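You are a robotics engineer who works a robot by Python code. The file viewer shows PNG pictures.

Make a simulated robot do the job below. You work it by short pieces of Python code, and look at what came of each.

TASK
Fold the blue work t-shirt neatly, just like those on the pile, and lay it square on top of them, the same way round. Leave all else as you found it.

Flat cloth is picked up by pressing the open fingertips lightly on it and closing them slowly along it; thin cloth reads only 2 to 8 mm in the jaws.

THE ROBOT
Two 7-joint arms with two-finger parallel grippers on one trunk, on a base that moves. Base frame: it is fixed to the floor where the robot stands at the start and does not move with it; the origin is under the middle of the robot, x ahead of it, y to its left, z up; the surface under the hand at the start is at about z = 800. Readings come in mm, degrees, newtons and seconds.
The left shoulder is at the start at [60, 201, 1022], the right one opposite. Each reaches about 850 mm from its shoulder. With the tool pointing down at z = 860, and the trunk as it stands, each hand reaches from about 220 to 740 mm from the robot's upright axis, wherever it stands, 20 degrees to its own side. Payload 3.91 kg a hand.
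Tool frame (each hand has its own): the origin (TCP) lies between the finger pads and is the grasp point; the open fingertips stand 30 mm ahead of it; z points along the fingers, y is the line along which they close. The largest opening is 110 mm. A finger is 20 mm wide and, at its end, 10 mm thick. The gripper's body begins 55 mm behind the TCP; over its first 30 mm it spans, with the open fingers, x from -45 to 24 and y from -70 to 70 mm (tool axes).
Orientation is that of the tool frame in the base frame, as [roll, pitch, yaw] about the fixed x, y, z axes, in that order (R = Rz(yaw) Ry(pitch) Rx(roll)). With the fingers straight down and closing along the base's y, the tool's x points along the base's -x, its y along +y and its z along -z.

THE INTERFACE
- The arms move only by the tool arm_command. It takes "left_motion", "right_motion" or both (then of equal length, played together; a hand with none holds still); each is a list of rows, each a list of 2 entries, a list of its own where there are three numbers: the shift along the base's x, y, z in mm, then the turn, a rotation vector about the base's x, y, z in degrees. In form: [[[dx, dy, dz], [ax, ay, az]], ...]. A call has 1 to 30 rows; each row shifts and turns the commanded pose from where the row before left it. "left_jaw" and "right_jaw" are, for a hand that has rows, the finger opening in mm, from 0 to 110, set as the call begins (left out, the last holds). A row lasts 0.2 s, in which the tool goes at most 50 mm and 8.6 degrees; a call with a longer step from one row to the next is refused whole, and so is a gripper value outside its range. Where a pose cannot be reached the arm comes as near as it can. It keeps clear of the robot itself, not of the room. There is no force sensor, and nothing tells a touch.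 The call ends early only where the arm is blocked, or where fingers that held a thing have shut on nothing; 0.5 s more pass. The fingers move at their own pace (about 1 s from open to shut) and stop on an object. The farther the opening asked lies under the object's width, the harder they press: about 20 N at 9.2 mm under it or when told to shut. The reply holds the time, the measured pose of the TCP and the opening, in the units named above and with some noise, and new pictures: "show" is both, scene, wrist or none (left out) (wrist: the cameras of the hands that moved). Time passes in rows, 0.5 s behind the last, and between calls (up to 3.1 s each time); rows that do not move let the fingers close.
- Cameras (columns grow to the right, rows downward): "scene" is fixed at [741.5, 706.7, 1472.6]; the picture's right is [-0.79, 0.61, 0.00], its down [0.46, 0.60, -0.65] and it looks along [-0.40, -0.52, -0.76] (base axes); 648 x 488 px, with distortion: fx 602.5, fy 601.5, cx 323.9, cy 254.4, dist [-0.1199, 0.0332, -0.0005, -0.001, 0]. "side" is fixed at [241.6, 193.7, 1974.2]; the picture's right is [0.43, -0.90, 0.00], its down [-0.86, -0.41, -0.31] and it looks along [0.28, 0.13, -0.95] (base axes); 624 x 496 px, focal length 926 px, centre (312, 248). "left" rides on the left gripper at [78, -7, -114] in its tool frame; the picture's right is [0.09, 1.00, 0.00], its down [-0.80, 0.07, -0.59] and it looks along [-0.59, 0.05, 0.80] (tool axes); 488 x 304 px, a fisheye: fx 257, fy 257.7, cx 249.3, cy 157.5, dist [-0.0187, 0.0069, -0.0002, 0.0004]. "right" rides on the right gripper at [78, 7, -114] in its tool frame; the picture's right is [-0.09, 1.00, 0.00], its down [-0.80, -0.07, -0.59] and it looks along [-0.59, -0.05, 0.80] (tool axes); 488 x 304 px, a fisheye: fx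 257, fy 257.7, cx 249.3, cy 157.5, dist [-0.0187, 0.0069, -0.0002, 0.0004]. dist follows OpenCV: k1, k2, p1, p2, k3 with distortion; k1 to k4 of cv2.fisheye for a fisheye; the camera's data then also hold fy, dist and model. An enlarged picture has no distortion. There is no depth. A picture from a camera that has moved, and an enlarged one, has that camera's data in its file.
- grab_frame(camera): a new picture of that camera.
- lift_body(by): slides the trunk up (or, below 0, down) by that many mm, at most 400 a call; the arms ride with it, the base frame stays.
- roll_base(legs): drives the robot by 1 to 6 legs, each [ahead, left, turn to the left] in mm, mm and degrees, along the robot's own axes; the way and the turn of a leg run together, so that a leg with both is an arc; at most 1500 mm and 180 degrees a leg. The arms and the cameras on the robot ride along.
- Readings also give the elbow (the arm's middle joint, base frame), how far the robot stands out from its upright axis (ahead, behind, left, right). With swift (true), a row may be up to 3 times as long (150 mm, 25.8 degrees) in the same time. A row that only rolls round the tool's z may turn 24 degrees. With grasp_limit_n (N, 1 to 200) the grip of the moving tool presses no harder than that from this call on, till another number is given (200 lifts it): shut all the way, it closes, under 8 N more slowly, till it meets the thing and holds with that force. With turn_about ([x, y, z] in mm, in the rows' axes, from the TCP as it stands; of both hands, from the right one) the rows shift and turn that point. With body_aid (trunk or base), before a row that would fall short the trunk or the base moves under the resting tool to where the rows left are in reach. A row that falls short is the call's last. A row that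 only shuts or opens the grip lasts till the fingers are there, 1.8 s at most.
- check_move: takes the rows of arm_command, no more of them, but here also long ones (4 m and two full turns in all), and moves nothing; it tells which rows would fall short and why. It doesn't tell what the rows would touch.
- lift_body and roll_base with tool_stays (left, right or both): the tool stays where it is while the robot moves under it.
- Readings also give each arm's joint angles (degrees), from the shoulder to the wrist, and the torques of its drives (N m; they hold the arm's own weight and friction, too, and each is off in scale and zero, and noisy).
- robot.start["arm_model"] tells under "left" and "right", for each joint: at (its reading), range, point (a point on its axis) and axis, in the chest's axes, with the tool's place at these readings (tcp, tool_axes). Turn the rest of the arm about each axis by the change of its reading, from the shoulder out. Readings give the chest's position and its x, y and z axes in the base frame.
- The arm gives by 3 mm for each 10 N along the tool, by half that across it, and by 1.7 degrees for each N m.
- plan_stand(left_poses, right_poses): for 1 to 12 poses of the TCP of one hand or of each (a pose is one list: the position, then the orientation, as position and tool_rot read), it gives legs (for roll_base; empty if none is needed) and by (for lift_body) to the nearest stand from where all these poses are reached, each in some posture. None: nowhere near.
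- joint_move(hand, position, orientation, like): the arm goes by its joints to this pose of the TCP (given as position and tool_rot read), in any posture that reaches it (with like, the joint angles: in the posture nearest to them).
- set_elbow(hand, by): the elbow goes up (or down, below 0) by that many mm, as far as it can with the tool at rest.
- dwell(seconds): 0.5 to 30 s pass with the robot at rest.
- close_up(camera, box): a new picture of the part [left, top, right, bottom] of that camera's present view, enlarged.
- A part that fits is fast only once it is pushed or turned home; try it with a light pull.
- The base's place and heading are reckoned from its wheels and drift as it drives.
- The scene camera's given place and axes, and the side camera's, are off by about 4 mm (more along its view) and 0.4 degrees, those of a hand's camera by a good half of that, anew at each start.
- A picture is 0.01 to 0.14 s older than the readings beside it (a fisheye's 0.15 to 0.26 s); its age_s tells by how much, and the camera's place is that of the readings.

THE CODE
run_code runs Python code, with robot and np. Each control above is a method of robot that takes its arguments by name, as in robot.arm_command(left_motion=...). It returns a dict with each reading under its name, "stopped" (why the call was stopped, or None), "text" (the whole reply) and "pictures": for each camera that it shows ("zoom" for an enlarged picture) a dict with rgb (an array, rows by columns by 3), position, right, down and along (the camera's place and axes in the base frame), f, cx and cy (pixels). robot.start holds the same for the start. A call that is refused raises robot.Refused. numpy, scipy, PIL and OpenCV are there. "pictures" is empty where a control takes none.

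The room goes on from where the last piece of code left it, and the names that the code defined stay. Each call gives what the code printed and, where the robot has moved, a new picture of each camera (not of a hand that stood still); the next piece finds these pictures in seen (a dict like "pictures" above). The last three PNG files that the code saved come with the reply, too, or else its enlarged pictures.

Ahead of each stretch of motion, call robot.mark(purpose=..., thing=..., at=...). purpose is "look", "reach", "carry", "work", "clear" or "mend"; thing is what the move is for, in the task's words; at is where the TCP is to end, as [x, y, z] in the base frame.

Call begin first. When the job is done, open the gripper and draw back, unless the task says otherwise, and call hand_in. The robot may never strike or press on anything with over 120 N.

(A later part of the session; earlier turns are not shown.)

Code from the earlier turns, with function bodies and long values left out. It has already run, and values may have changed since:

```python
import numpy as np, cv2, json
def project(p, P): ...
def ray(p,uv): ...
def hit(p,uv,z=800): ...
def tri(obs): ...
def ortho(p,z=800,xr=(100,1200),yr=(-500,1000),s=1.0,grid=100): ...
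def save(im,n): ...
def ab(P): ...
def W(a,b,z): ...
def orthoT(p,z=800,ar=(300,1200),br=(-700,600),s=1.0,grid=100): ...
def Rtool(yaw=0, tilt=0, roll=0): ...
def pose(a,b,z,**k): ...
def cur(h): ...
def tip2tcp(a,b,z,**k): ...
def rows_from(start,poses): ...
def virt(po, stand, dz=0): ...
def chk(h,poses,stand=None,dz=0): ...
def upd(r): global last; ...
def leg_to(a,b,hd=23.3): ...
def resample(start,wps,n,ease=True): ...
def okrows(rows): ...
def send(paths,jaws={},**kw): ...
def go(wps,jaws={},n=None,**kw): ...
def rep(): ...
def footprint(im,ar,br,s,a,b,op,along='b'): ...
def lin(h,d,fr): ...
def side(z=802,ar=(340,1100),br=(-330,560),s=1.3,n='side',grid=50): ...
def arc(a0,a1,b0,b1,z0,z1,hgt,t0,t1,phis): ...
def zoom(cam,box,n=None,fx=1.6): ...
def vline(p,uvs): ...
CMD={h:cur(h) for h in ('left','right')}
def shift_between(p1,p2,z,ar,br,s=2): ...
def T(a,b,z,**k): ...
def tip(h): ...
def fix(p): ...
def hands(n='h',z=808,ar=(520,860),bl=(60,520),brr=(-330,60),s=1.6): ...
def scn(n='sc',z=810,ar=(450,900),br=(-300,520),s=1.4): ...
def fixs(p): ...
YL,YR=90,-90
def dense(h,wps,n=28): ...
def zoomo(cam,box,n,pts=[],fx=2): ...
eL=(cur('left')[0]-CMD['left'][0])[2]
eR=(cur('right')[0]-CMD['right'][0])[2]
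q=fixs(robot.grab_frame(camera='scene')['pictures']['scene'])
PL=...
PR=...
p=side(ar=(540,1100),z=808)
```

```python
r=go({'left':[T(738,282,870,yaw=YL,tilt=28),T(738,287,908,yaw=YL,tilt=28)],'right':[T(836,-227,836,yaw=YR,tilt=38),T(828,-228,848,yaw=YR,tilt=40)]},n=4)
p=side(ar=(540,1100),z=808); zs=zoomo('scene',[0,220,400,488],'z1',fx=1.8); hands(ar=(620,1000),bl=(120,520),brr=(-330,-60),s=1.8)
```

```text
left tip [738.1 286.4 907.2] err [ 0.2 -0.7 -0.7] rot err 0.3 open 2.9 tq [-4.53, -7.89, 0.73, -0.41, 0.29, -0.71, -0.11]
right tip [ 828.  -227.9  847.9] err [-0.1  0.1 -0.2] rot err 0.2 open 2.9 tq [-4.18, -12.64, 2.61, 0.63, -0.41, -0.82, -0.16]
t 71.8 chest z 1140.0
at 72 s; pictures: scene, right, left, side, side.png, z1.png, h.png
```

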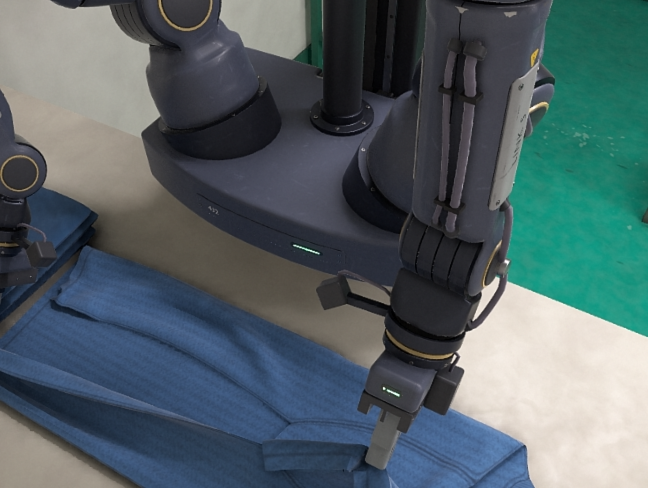

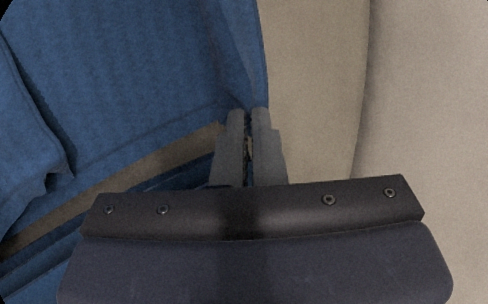

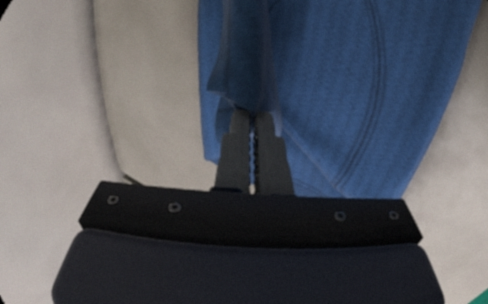

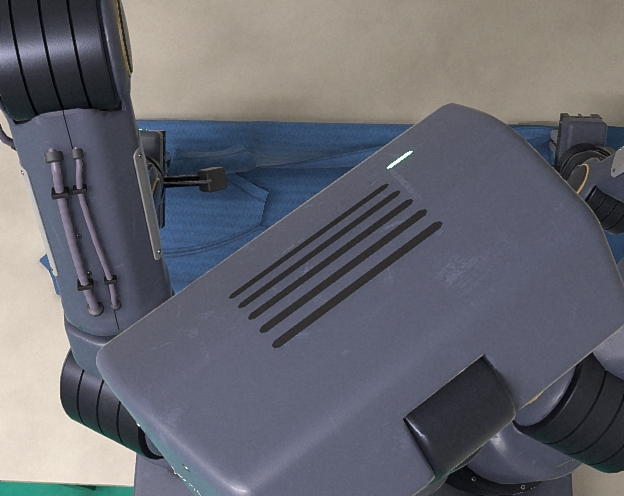

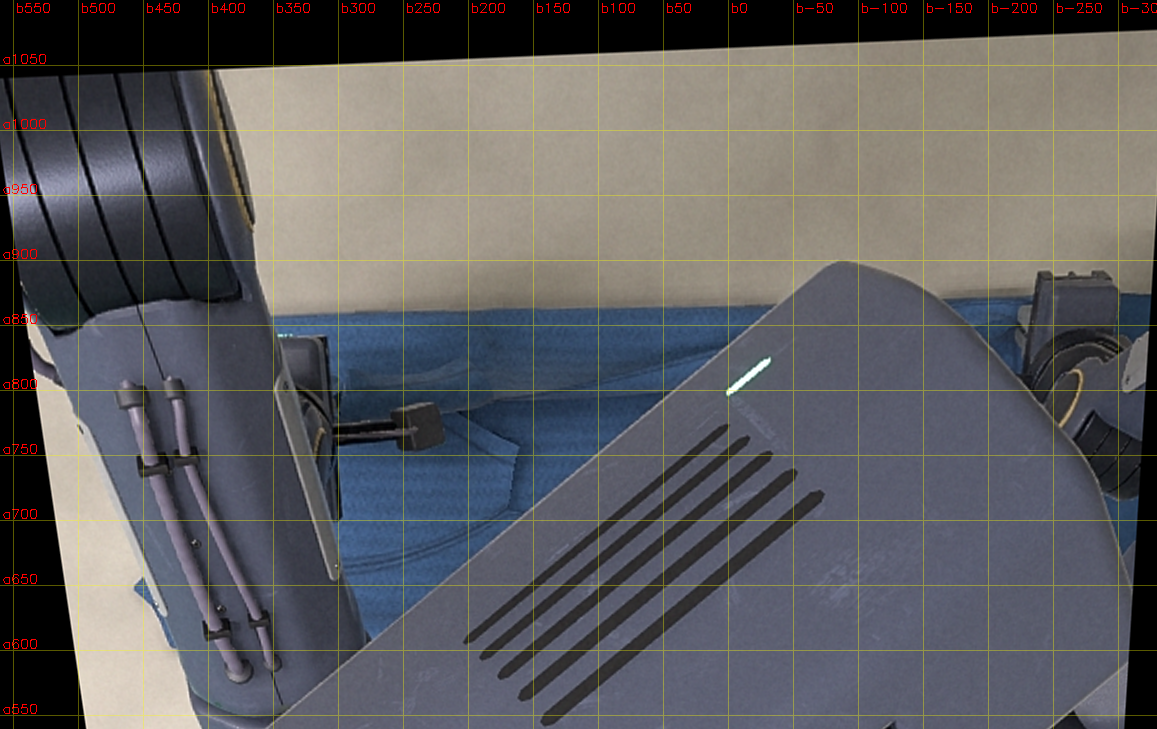

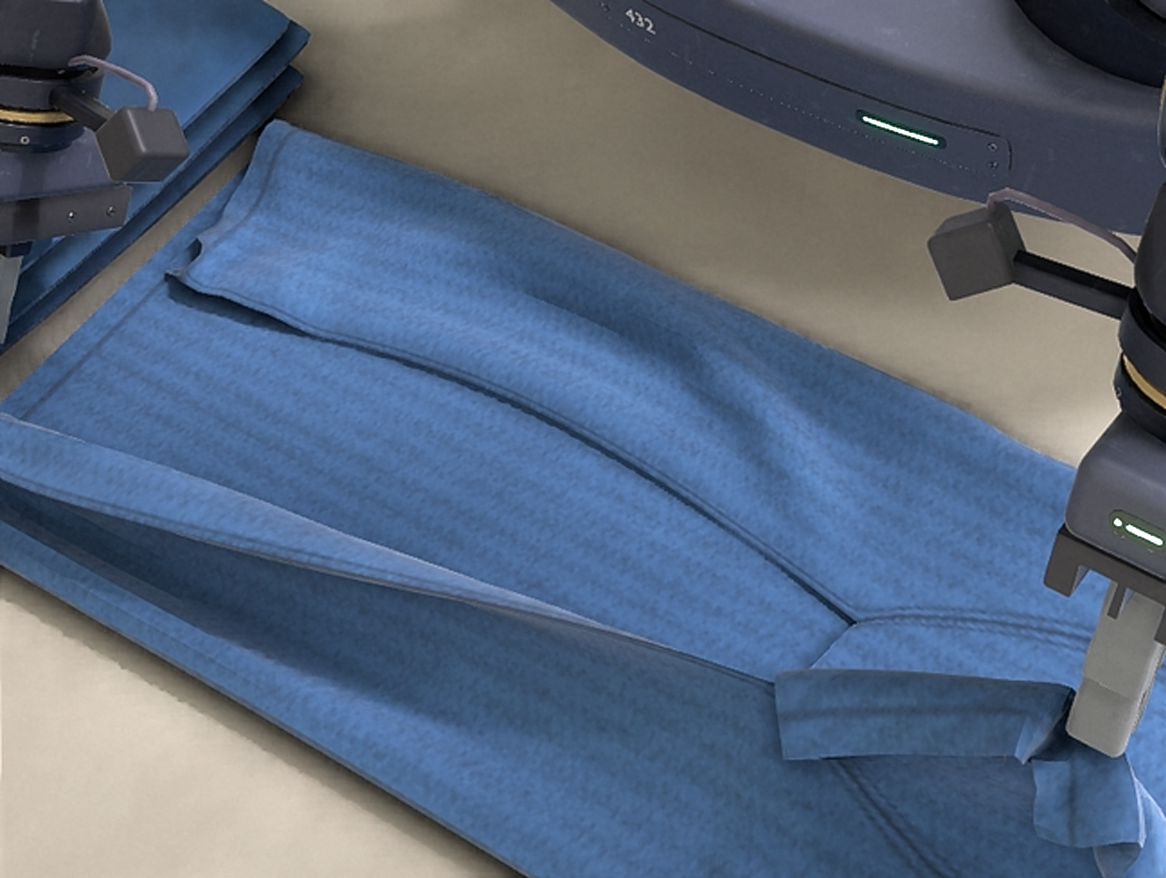

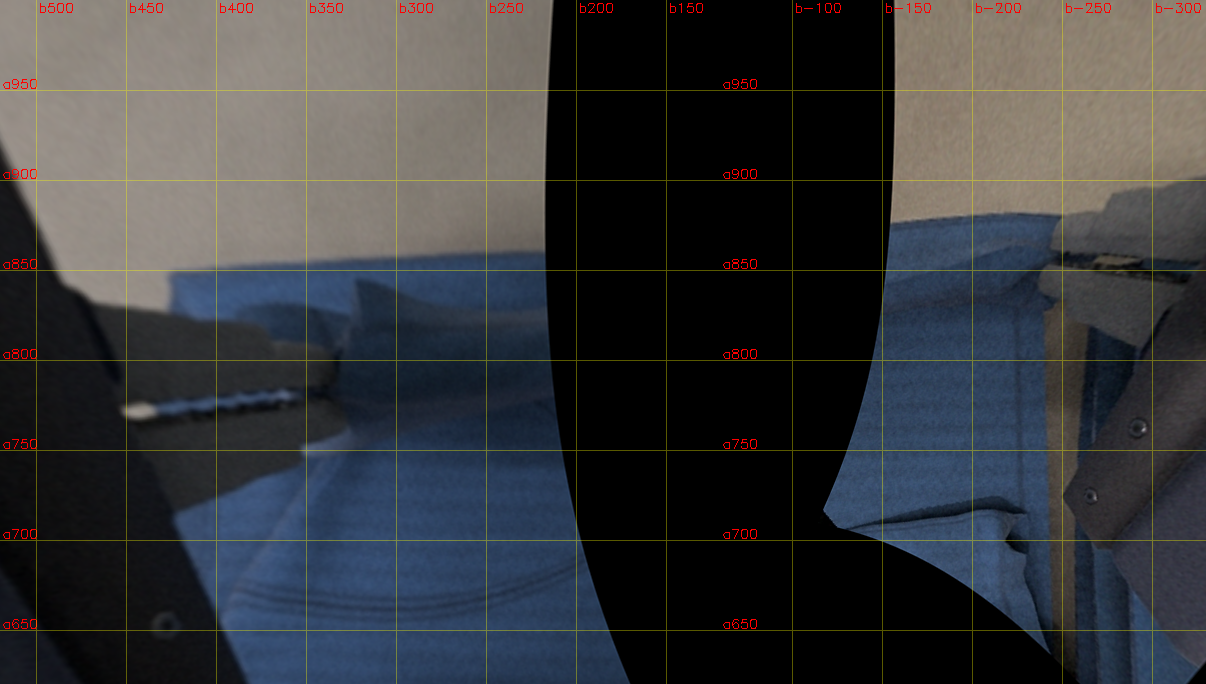

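```python
r=go({'left':[T(738,283,870,yaw=YL,tilt=27),T(726,279,828,yaw=YL,tilt=24)],'right':[T(828,-227,835,yaw=YR,tilt=40),T(822,-226,821,yaw=YR,tilt=38)]},n=4)
robot.mark(purpose='clear',thing='far side of the blue t-shirt',at=[float(x) for x in T(730,280,885,yaw=YL)[0]])
PL=[T(a,b,z,yaw=YL,tilt=t) for a,b,z,t in [(726,279,828,24),(726,279,829,24),(724,279,834,23),(717,279,850,19),(715,280,870,12),(725,282,885,5),(740,284,890,0)]]
PR=[T(a,b,z,yaw=YR,tilt=t) for a,b,z,t in [(822,-226,821,38),(822,-226,822,38),(819,-226,826,36),(808,-225,840,29),(803,-224,858,21),(808,-224,870,13),(820,-224,875,5)]]
print(robot.check_move(left_motion=rows_from(CMD['left'],PL),right_motion=rows_from(CMD['right'],PR))['text'])
r=send({'left':PL,'right':PR},jaws={'left':18,'right':18})
zl2=zoomo('left',[120,0,360,200],'z1',fx=2); zr2=zoomo('right',[150,0,370,200],'z2',fx=2); zs=zoomo('scene',[230,400,430,488],'z3',fx=1.8)
```

```text
left tip [726.4 278.  828. ] err [ 0.4 -1.  -0. ] rot err 0.1 open 2.9 tq [-5.63, -10.82, 1.01, 0.67, 0.18, -0.52, -0.03]
right tip [ 821.2 -226.9  821. ] err [-0.8 -0.9 -0. ] rot err 0.1 open 2.9 tq [-4.26, -13.77, 2.53, 1.57, -0.44, -0.7, -0.14]
t 73.6 chest z 1140.2
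every row is in reach
left tip [740.1 283.5 889.6] err [ 0.1 -0.5 -0.4] rot err 0.1 open 17.7 tq [-4.92, -10.96, 1.84, -1.73, 0.18, 0.04, -0.09]
right tip [ 819.9 -223.9  875.4] err [-0.2  0.2  0.4] rot err 0.2 open 18.0 tq [-5.36, -12.2, 0.12, -2.0, -0.07, -0.33, -0.19]
t 76.4 chest z 1140.2
at 76 s; pictures: scene, right, left, side, z1.png, z2.png, z3.png
```

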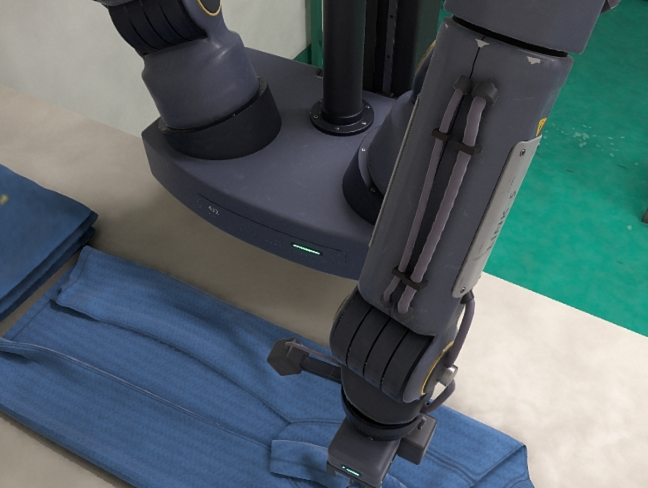

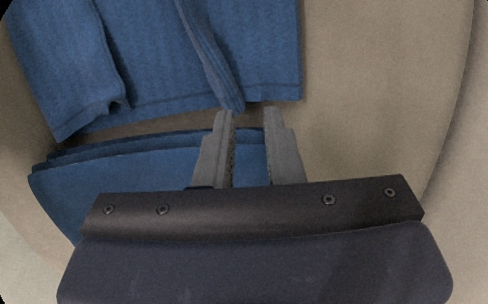

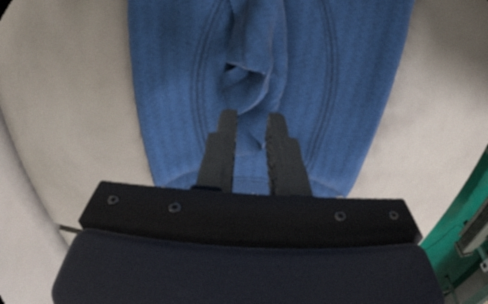

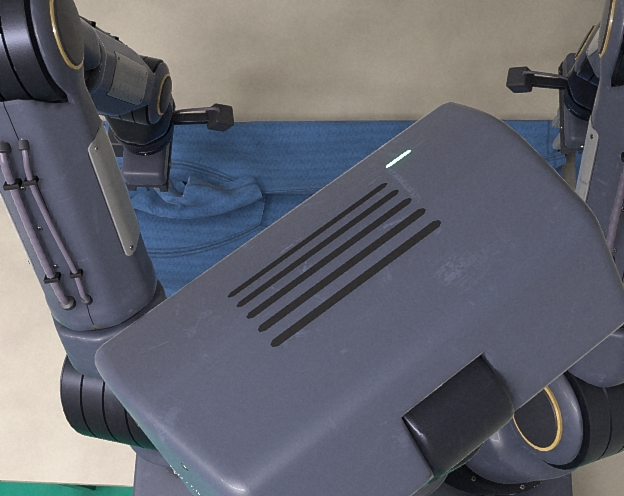

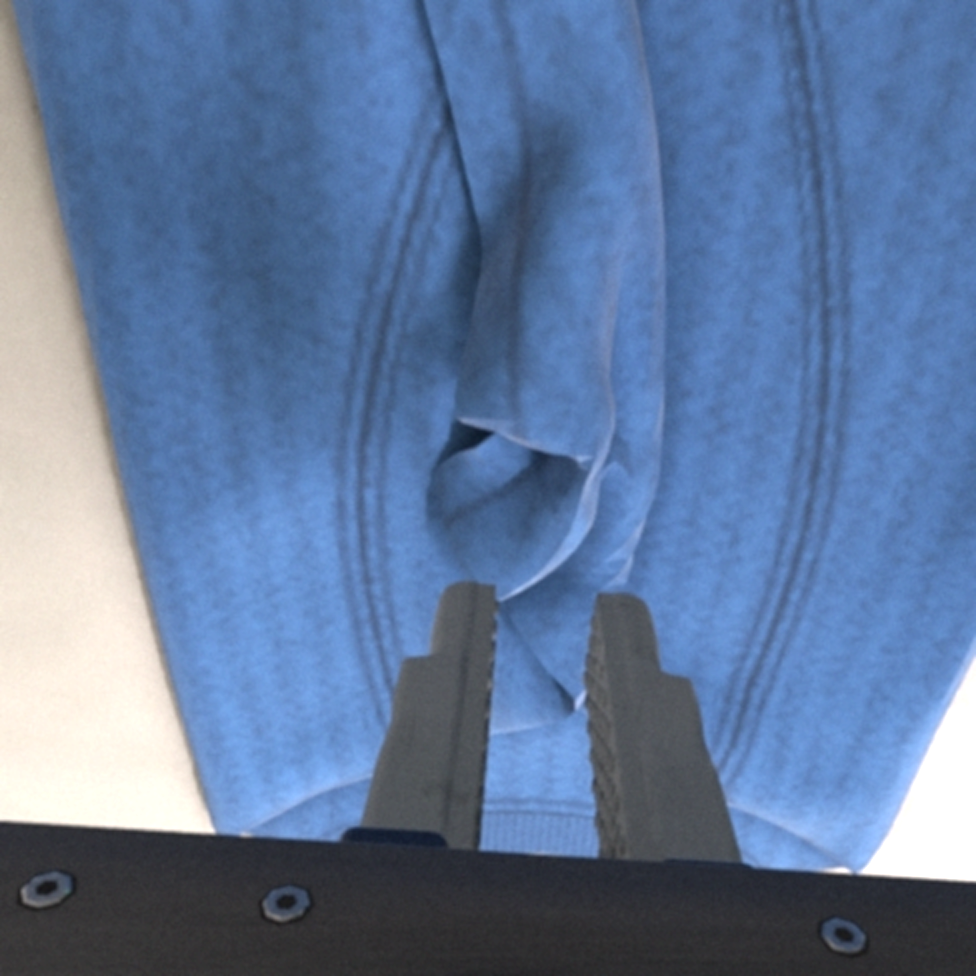

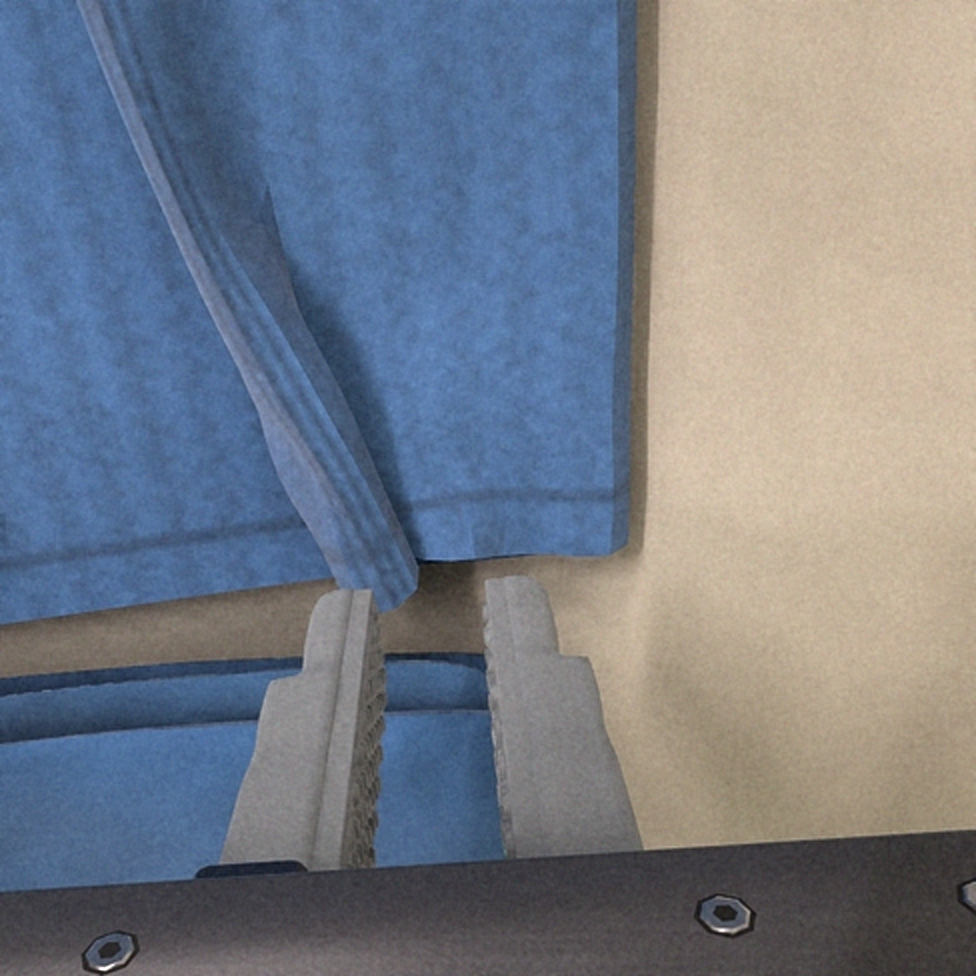

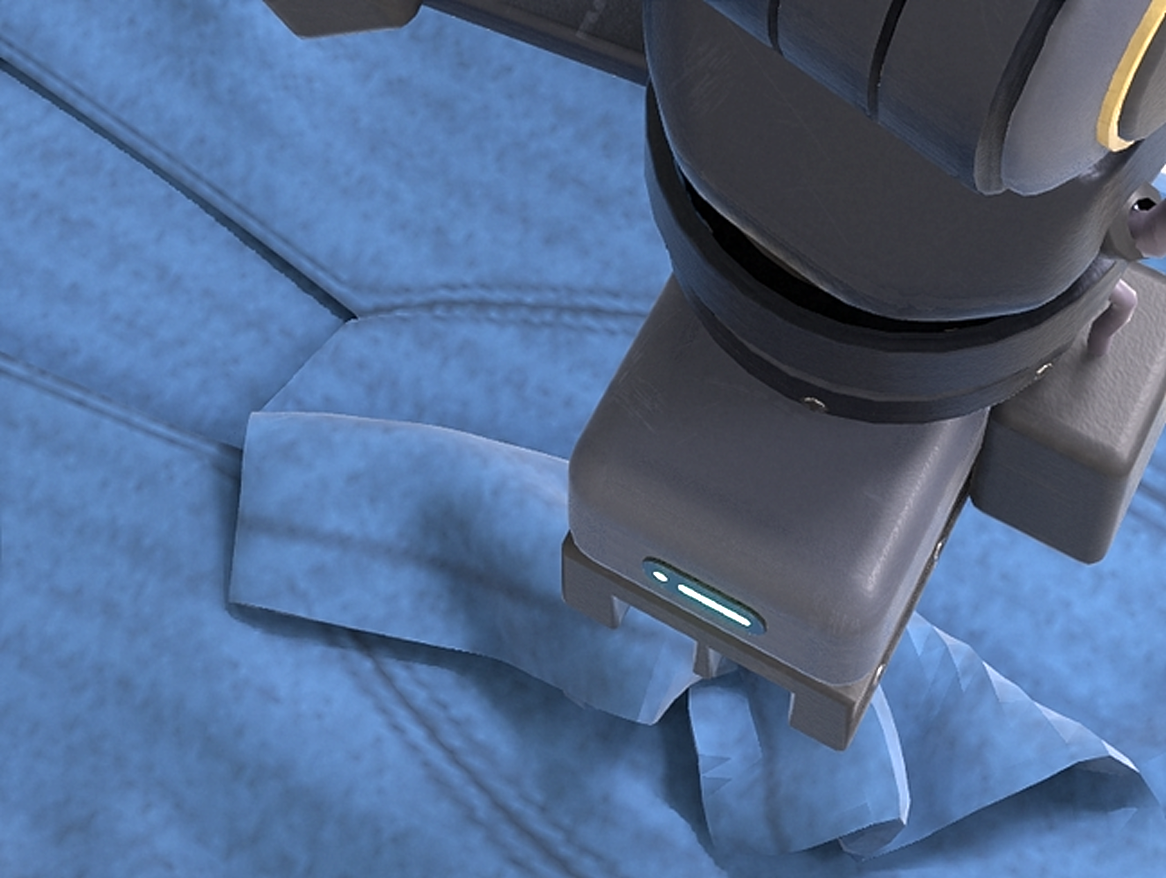

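```python
zs3=zs
z4=zoomo('side',[120,140,280,260],'z1',fx=1.8); z5=zoomo('scene',[0,300,110,400],'z2',fx=1.6)
p=side(ar=(540,1000),z=808); q=fixs(robot.grab_frame(camera='scene')['pictures']['scene'])
print('far crease side',ab(hit(p,[[240,122],[300,121],[380,120.5],[520,120],[545,120]],808)))
```

```text
far crease side [[ 858.9  205.8  808. ]
 [ 863.9  122.7  808. ]
 [ 869.3   11.8  808. ]
 [ 878.2 -182.4  808. ]
 [ 879.7 -217.1  808. ]]
at 76 s; pictures: z1.png, z2.png, side.png
```

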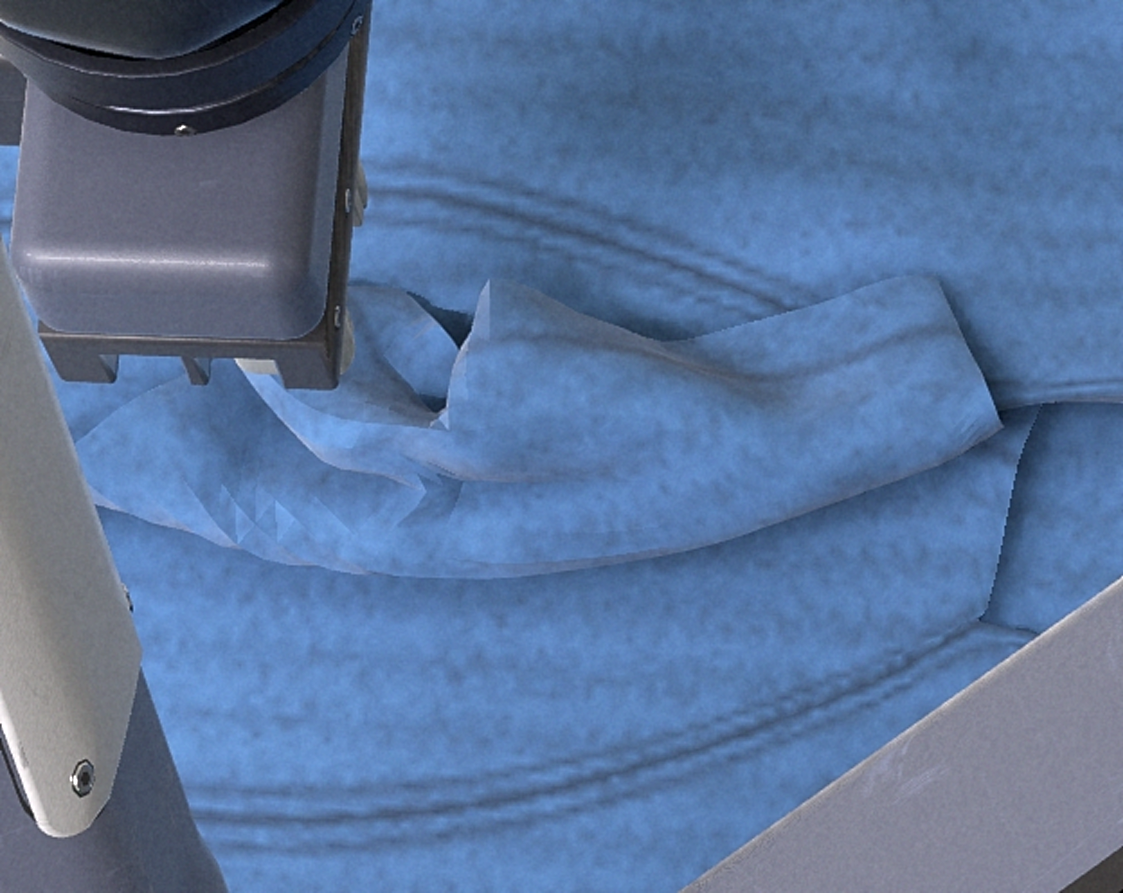

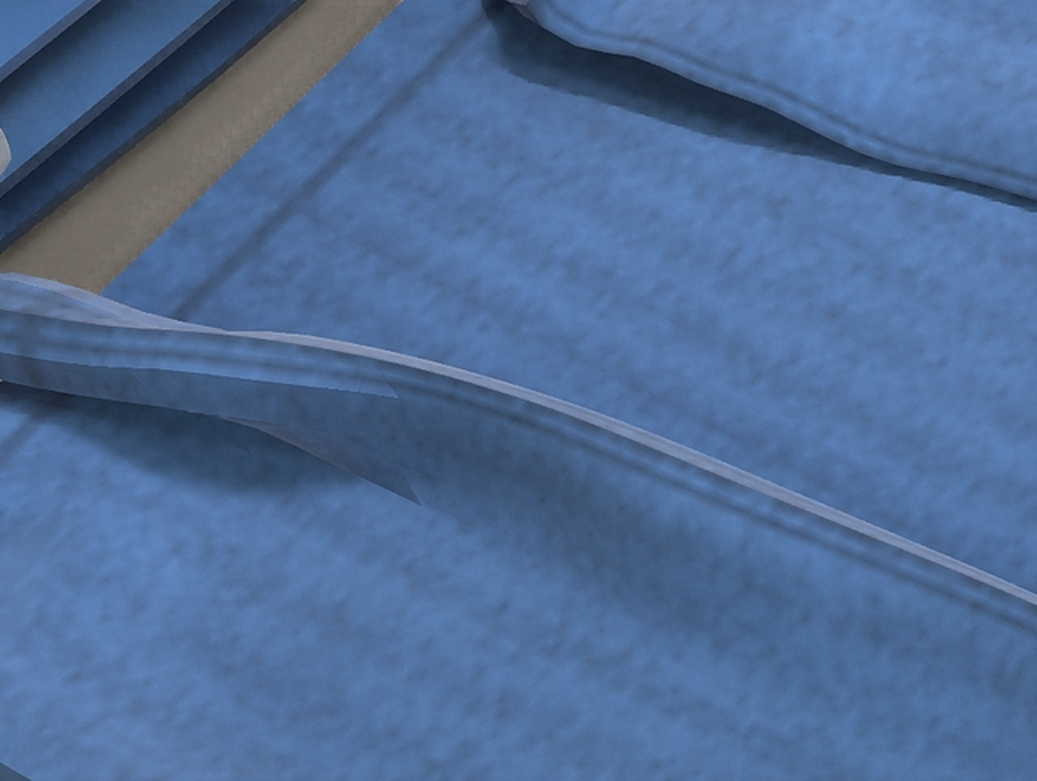

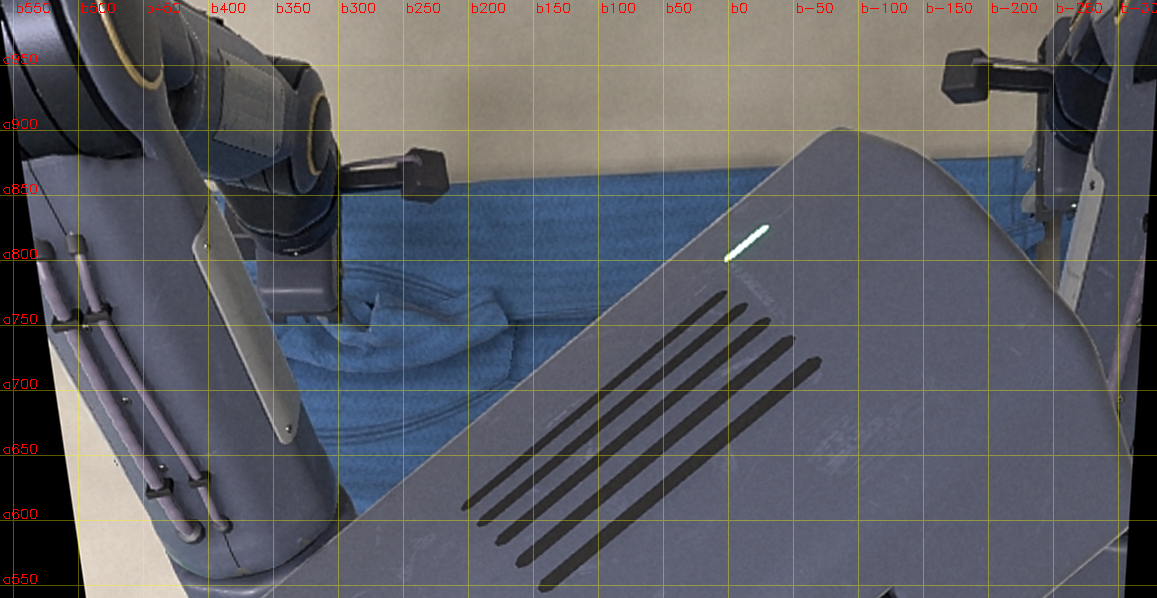

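```python
for nm,o in [('peak',[(z4,np.array((489,281))/1.8),(zl2,np.array((460,420))/2),(zs3,np.array((652,724))/1.8)]),
             ('valley',[(z4,np.array((435,424))/1.8),(zl2,np.array((590,460))/2)]),
             ('tipside',[(z4,np.array((410,293))/1.8),(zl2,np.array((440,465))/2)]),
             ('lower corner',[(z4,np.array((938,280))/1.8),(zs3,np.array((230,603))/1.8)])]:
    X,res=tri(o); print(nm,ab(X),res)
z6=zoomo('side',[520,110,600,190],'z1',fx=1.6); z7=zoomo('scene',[0,320,50,370],'z2',fx=1.4); z8=zoomo('right',[190,50,280,130],'z3',fx=1.6)
```

```text
peak [761.6 262.1 837.8] [array([5.6, 2.3]), array([-3.5,  2. ]), array([ 3.9, -1.4])]
valley [730.1 268.3 843.3] [array([7.3, 3. ]), array([-2.2,  5.5])]
tipside [767.1 280.8 816.4] [array([4.4, 2.8]), array([-1.7,  3. ])]
lower corner [774.8 179.3 819.1] [array([ 5. , -2.4]), array([5.5, 0.4])]
at 76 s; pictures: z1.png, z2.png, z3.png
```

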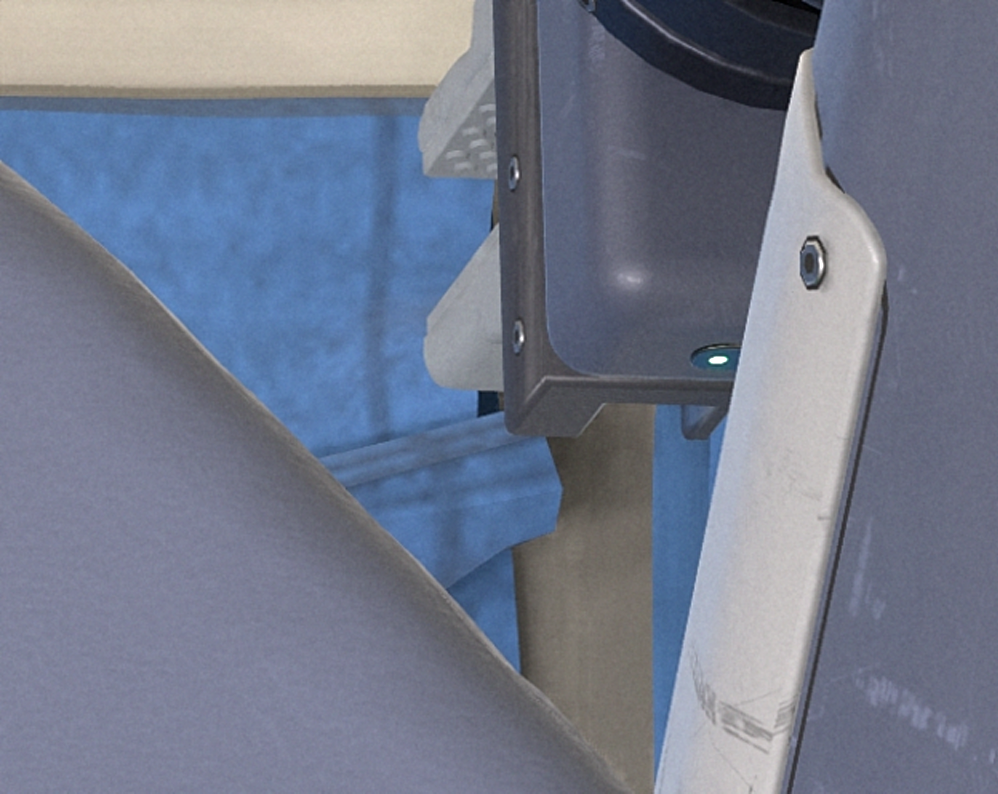

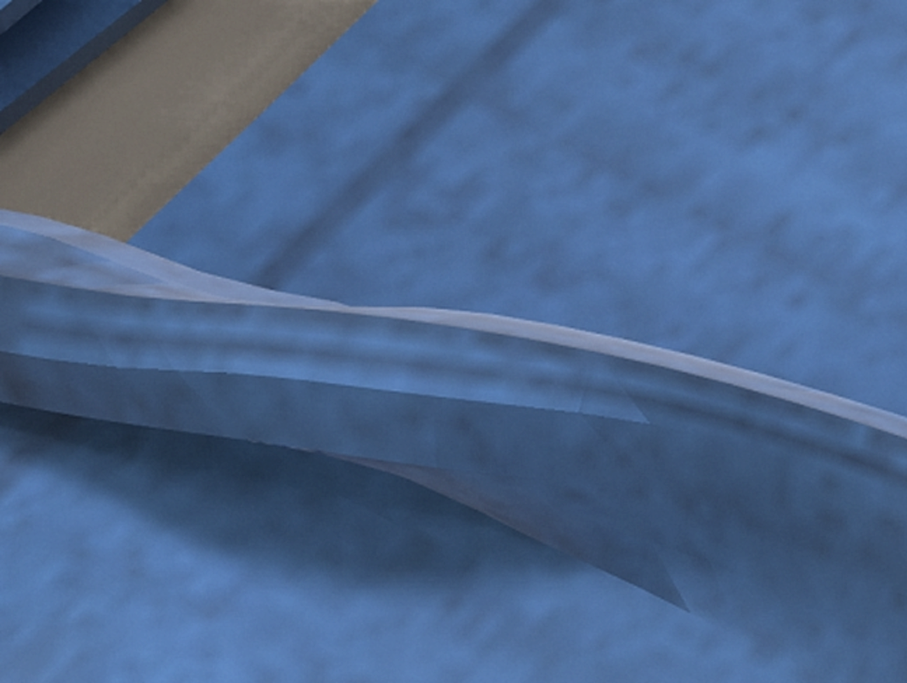

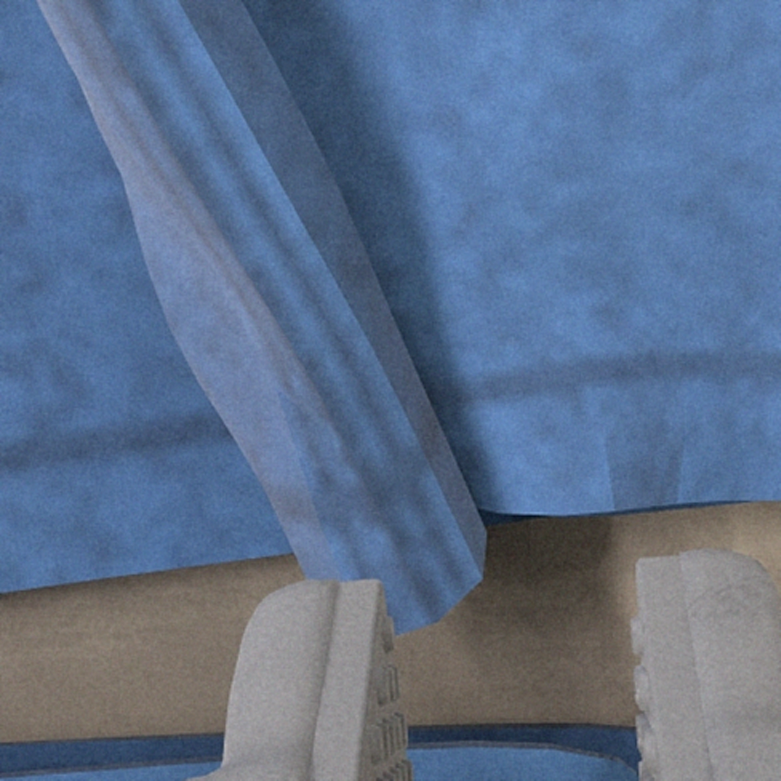

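```python
X,res=tri([(z6,np.array((563,490))/1.6),(z8,np.array((395,634))/1.6)]); print(ab(X),res); hc=ab(X)
X,res=tri([(z6,np.array((548,437))/1.6),(z8,np.array((482,578))/1.6)]); print(ab(X),res)
robot.mark(purpose='mend',thing='turned-back cuff and hem corner of the blue t-shirt',at=[float(x) for x in T(758,262,826,yaw=YL)[0]])
r=go({'left':[T(758,262,856,yaw=YL)],'right':[T(808,-228,846,yaw=YR)]},jaws={'left':34,'right':36},n=4)
zl3=zoomo('left',[150,20,350,180],'z1',[(762,262,838)],fx=1.8); zr3=zoomo('right',[150,20,350,180],'z2',[tuple(hc)],fx=1.8)
```

```text
[ 809.5 -237.3  835.4] [array([ 3.8, -2.1]), array([-2.7, -4.6])]
[ 819.2 -236.2  829.8] [array([-0.6,  0.3]), array([0.7, 1.2])]
left tip [758.3 261.3 855.6] err [ 0.4 -0.8 -0.4] rot err 0.3 open 33.9 tq [-6.71, -13.88, 1.57, -0.78, 0.15, 0.12, -0.02]
right tip [ 808.3 -227.8  846.2] err [0.2 0.2 0.2] rot err 0.2 open 36.0 tq [-5.81, -13.57, -0.45, -1.38, -0.1, -0.17, -0.19]
t 77.6 chest z 1140.2
at 78 s; pictures: scene, right, left, side, z1.png, z2.png
```

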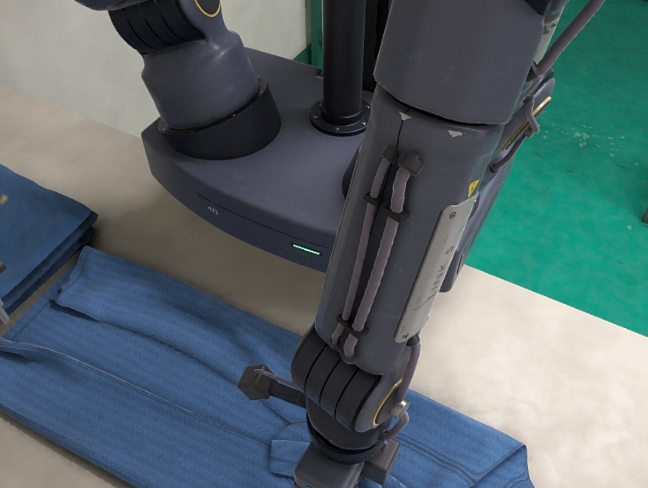

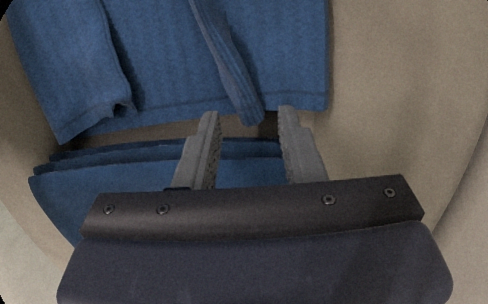

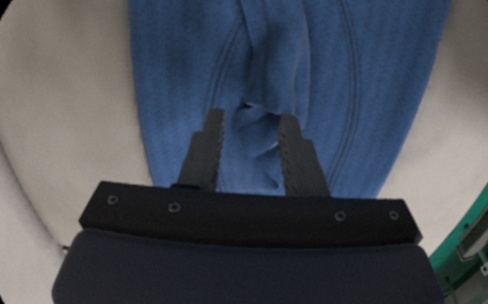

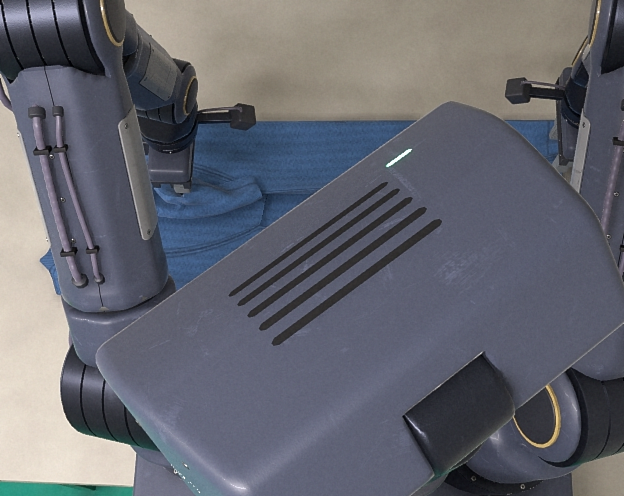

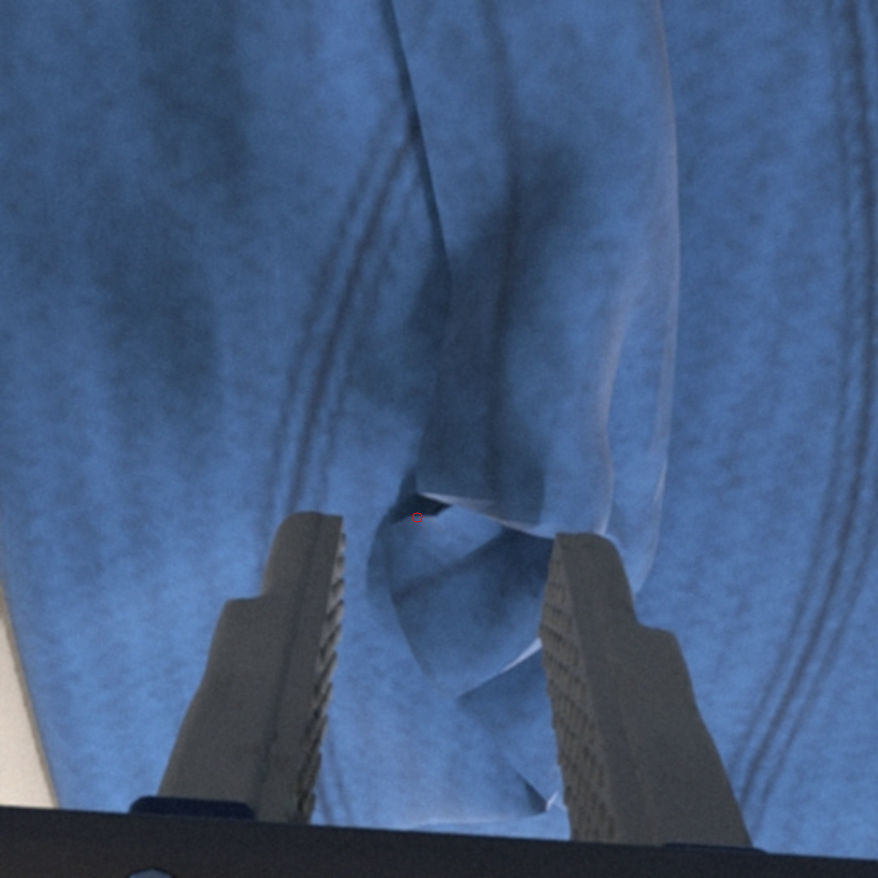

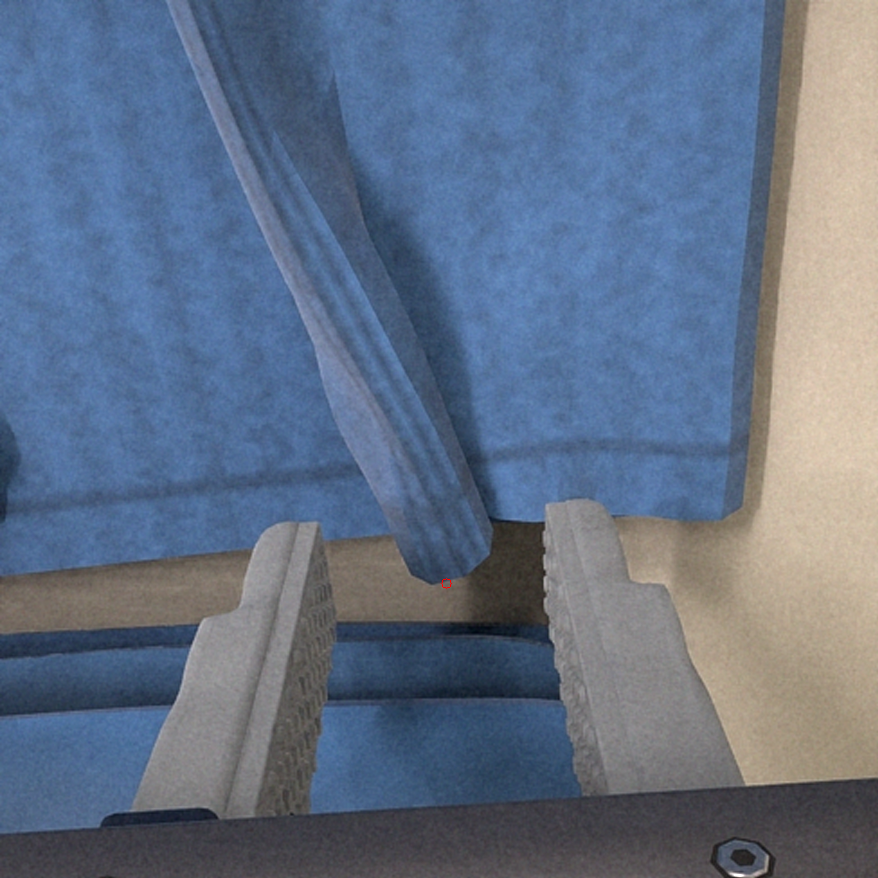

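```python
X,res=tri([(zl2,np.array((460,420))/2),(zl3,np.array((418,493))/1.8)]); print('peak',ab(X),res)
X,res=tri([(zl2,np.array((440,465))/2),(zl3,np.array((385,525))/1.8)]); print('tip side',ab(X),res)
X,res=tri([(z8,np.array((482,578))/1.6),(zr3,np.array((491,553))/1.8)]); print('hem',ab(X),res)
wl=[T(776,259,854,yaw=YL,tilt=-30),T(776,258,846,yaw=YL,tilt=-50),T(751,258,829,yaw=YL,tilt=-50)]
wr=[T(808,-228,832,yaw=YR),T(808,-228,820,yaw=YR)]
print(chk('left',dense('left',wl,14)))
r=go({'left':wl,'right':wr},jaws={'left':22})
zl4=zoomo('left',[150,20,350,180],'z1',[(762,262,838)],fx=1.8); zr4=zoomo('right',[150,20,350,180],'z2',fx=1.8); zs4=zoomo('scene',[270,410,400,488],'z3',fx=1.6)
```

```text
peak [761.6 267.6 814.8] [array([-0.3,  0.1]), array([ 0.5, -0.3])]
tip side [768.5 288.1 790. ] [array([-0., -0.]), array([ 0.1, -0.1])]
hem [ 819.3 -247.   806.8] [array([-2.6, -0. ]), array([1.2, 0. ])]
every row is in reach
left tip [751.1 257.3 828.8] err [ 0.2 -0.6 -0.3] rot err 0.1 open 21.8 tq [-9.13, -19.53, 1.64, -1.69, 0.24, 1.25, -0.06]
right tip [ 807.7 -228.3  820.1] err [-0.4 -0.3  0.1] rot err 0.2 open 36.0 tq [-4.88, -13.63, -0.12, -1.54, -0.07, -0.22, -0.21]
t 79.6 chest z 1140.0
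at 80 s; pictures: scene, right, left, side, z1.png, z2.png, z3.png
```

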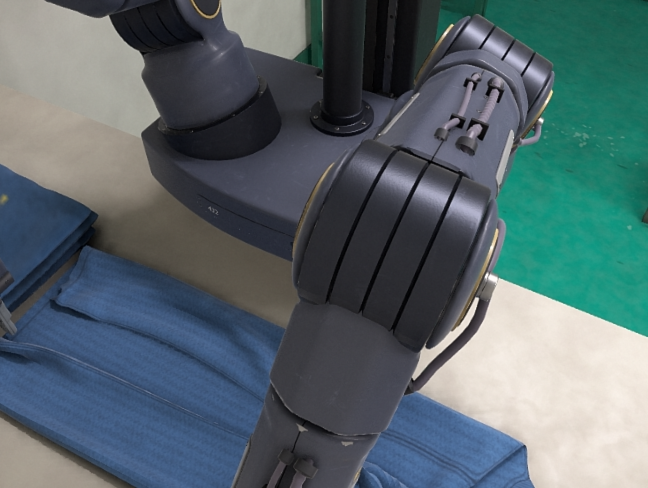

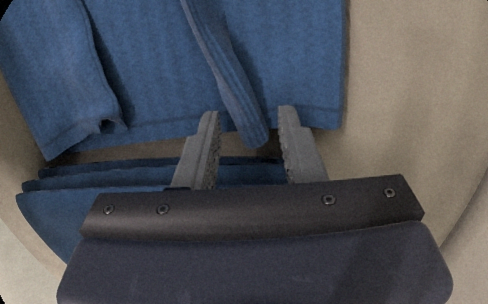

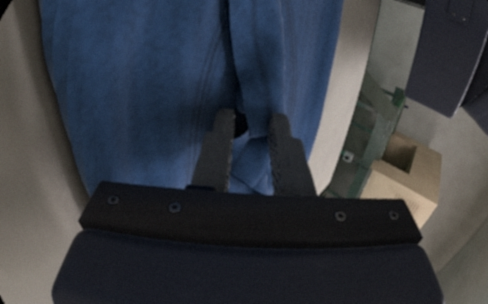

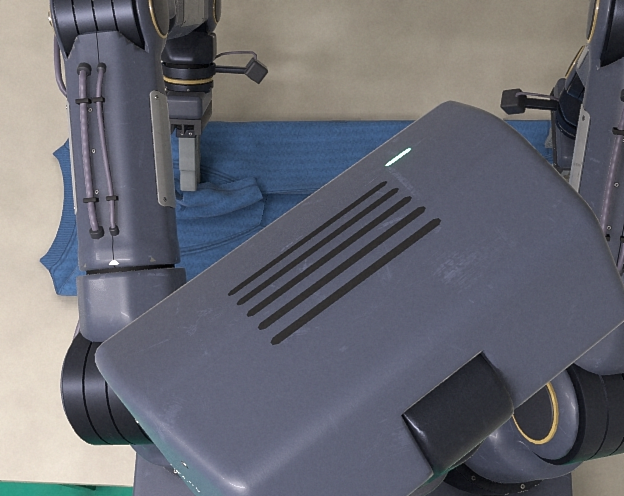

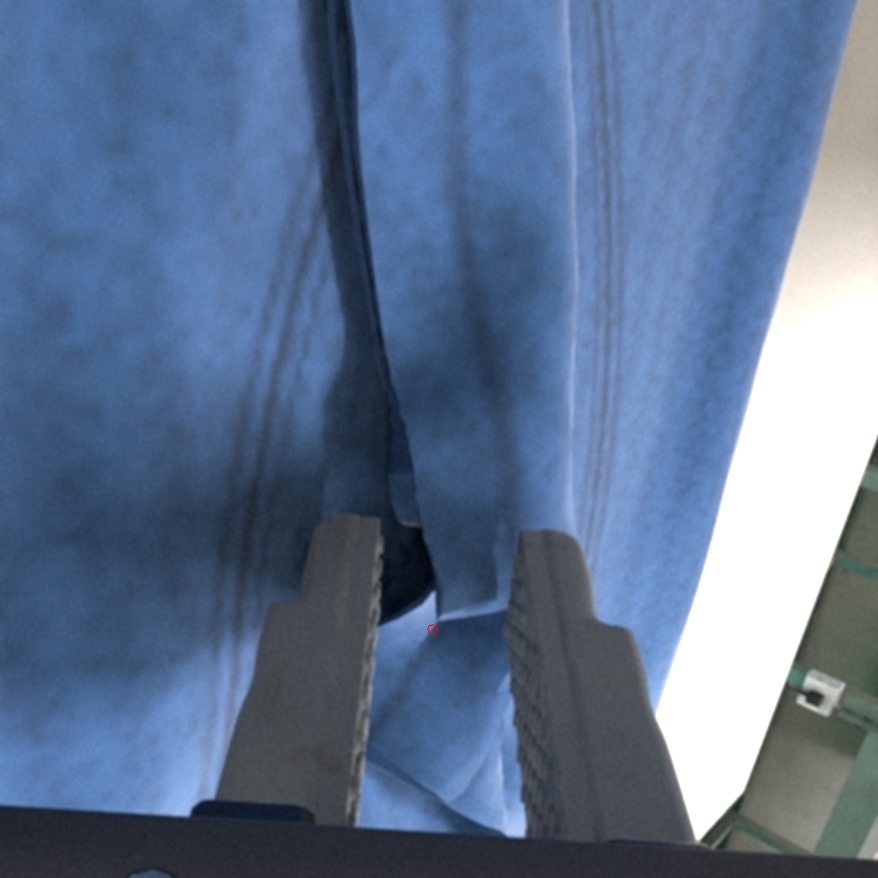

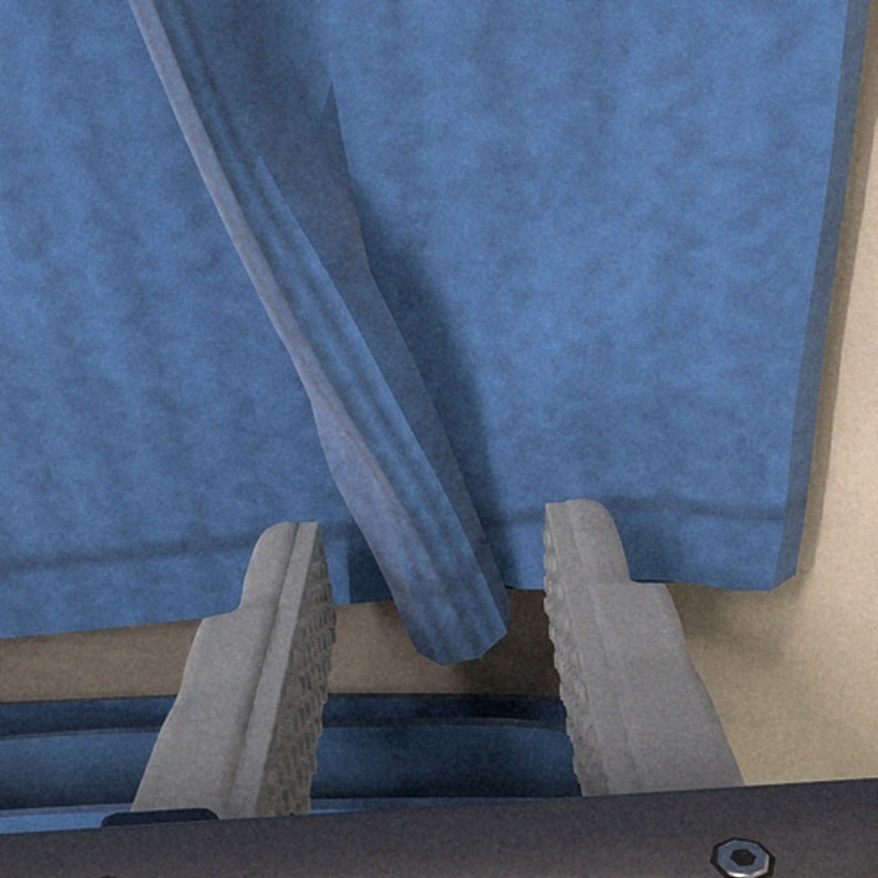

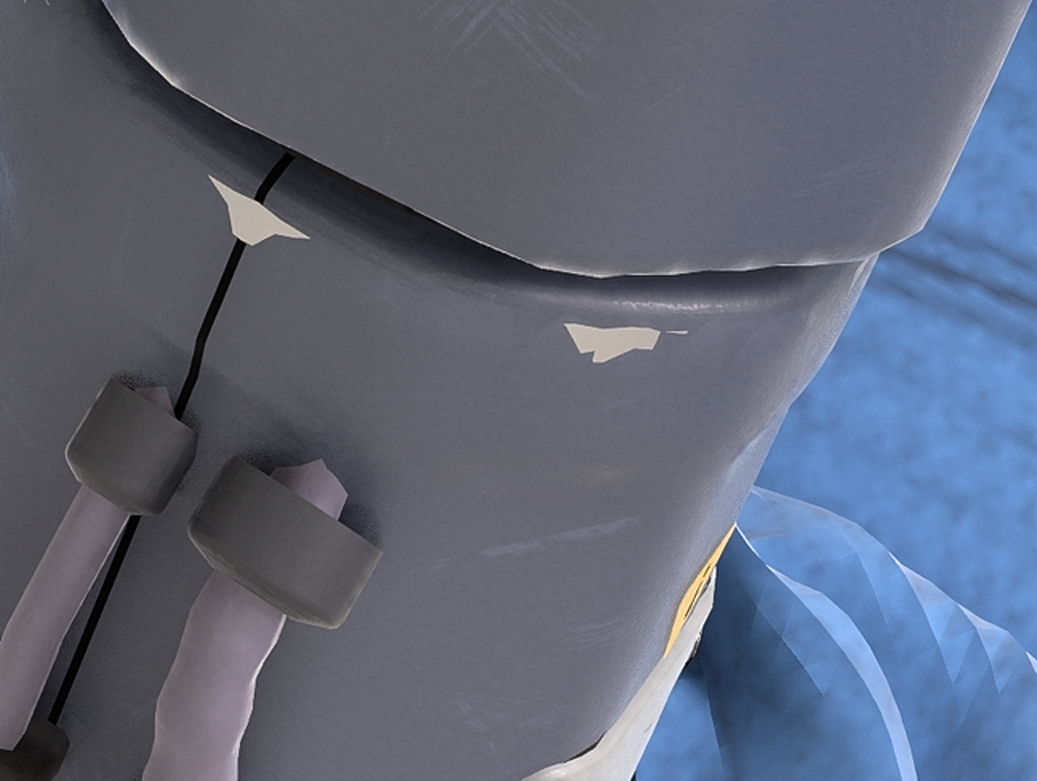

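```python
fr=[0.7,1,1,1,1]
r=send({'left':lin('left',(-5,0,-2),fr),'right':lin('right',(1,0,0),fr)},jaws={'left':0,'right':0},grasp_limit_n=12)
zl4=zoomo('left',[170,40,330,180],'z1',fx=1.6); zr4=zoomo('right',[170,40,330,180],'z2',fx=1.6)
```

```text
left tip [746.2 257.4 826.3] err [ 0.3 -0.6 -0.8] rot err 0.3 open 2.6 tq [-8.48, -19.21, 2.13, -1.45, 0.27, 1.29, -0.1]
right tip [ 808.3 -228.1  820.2] err [-0.7 -0.1  0.2] rot err 0.1 open 2.9 tq [-5.62, -14.42, -0.81, -1.68, -0.16, -0.02, -0.17]
t 81.6 chest z 1140.0
at 82 s; pictures: scene, right, left, side, z1.png, z2.png
```

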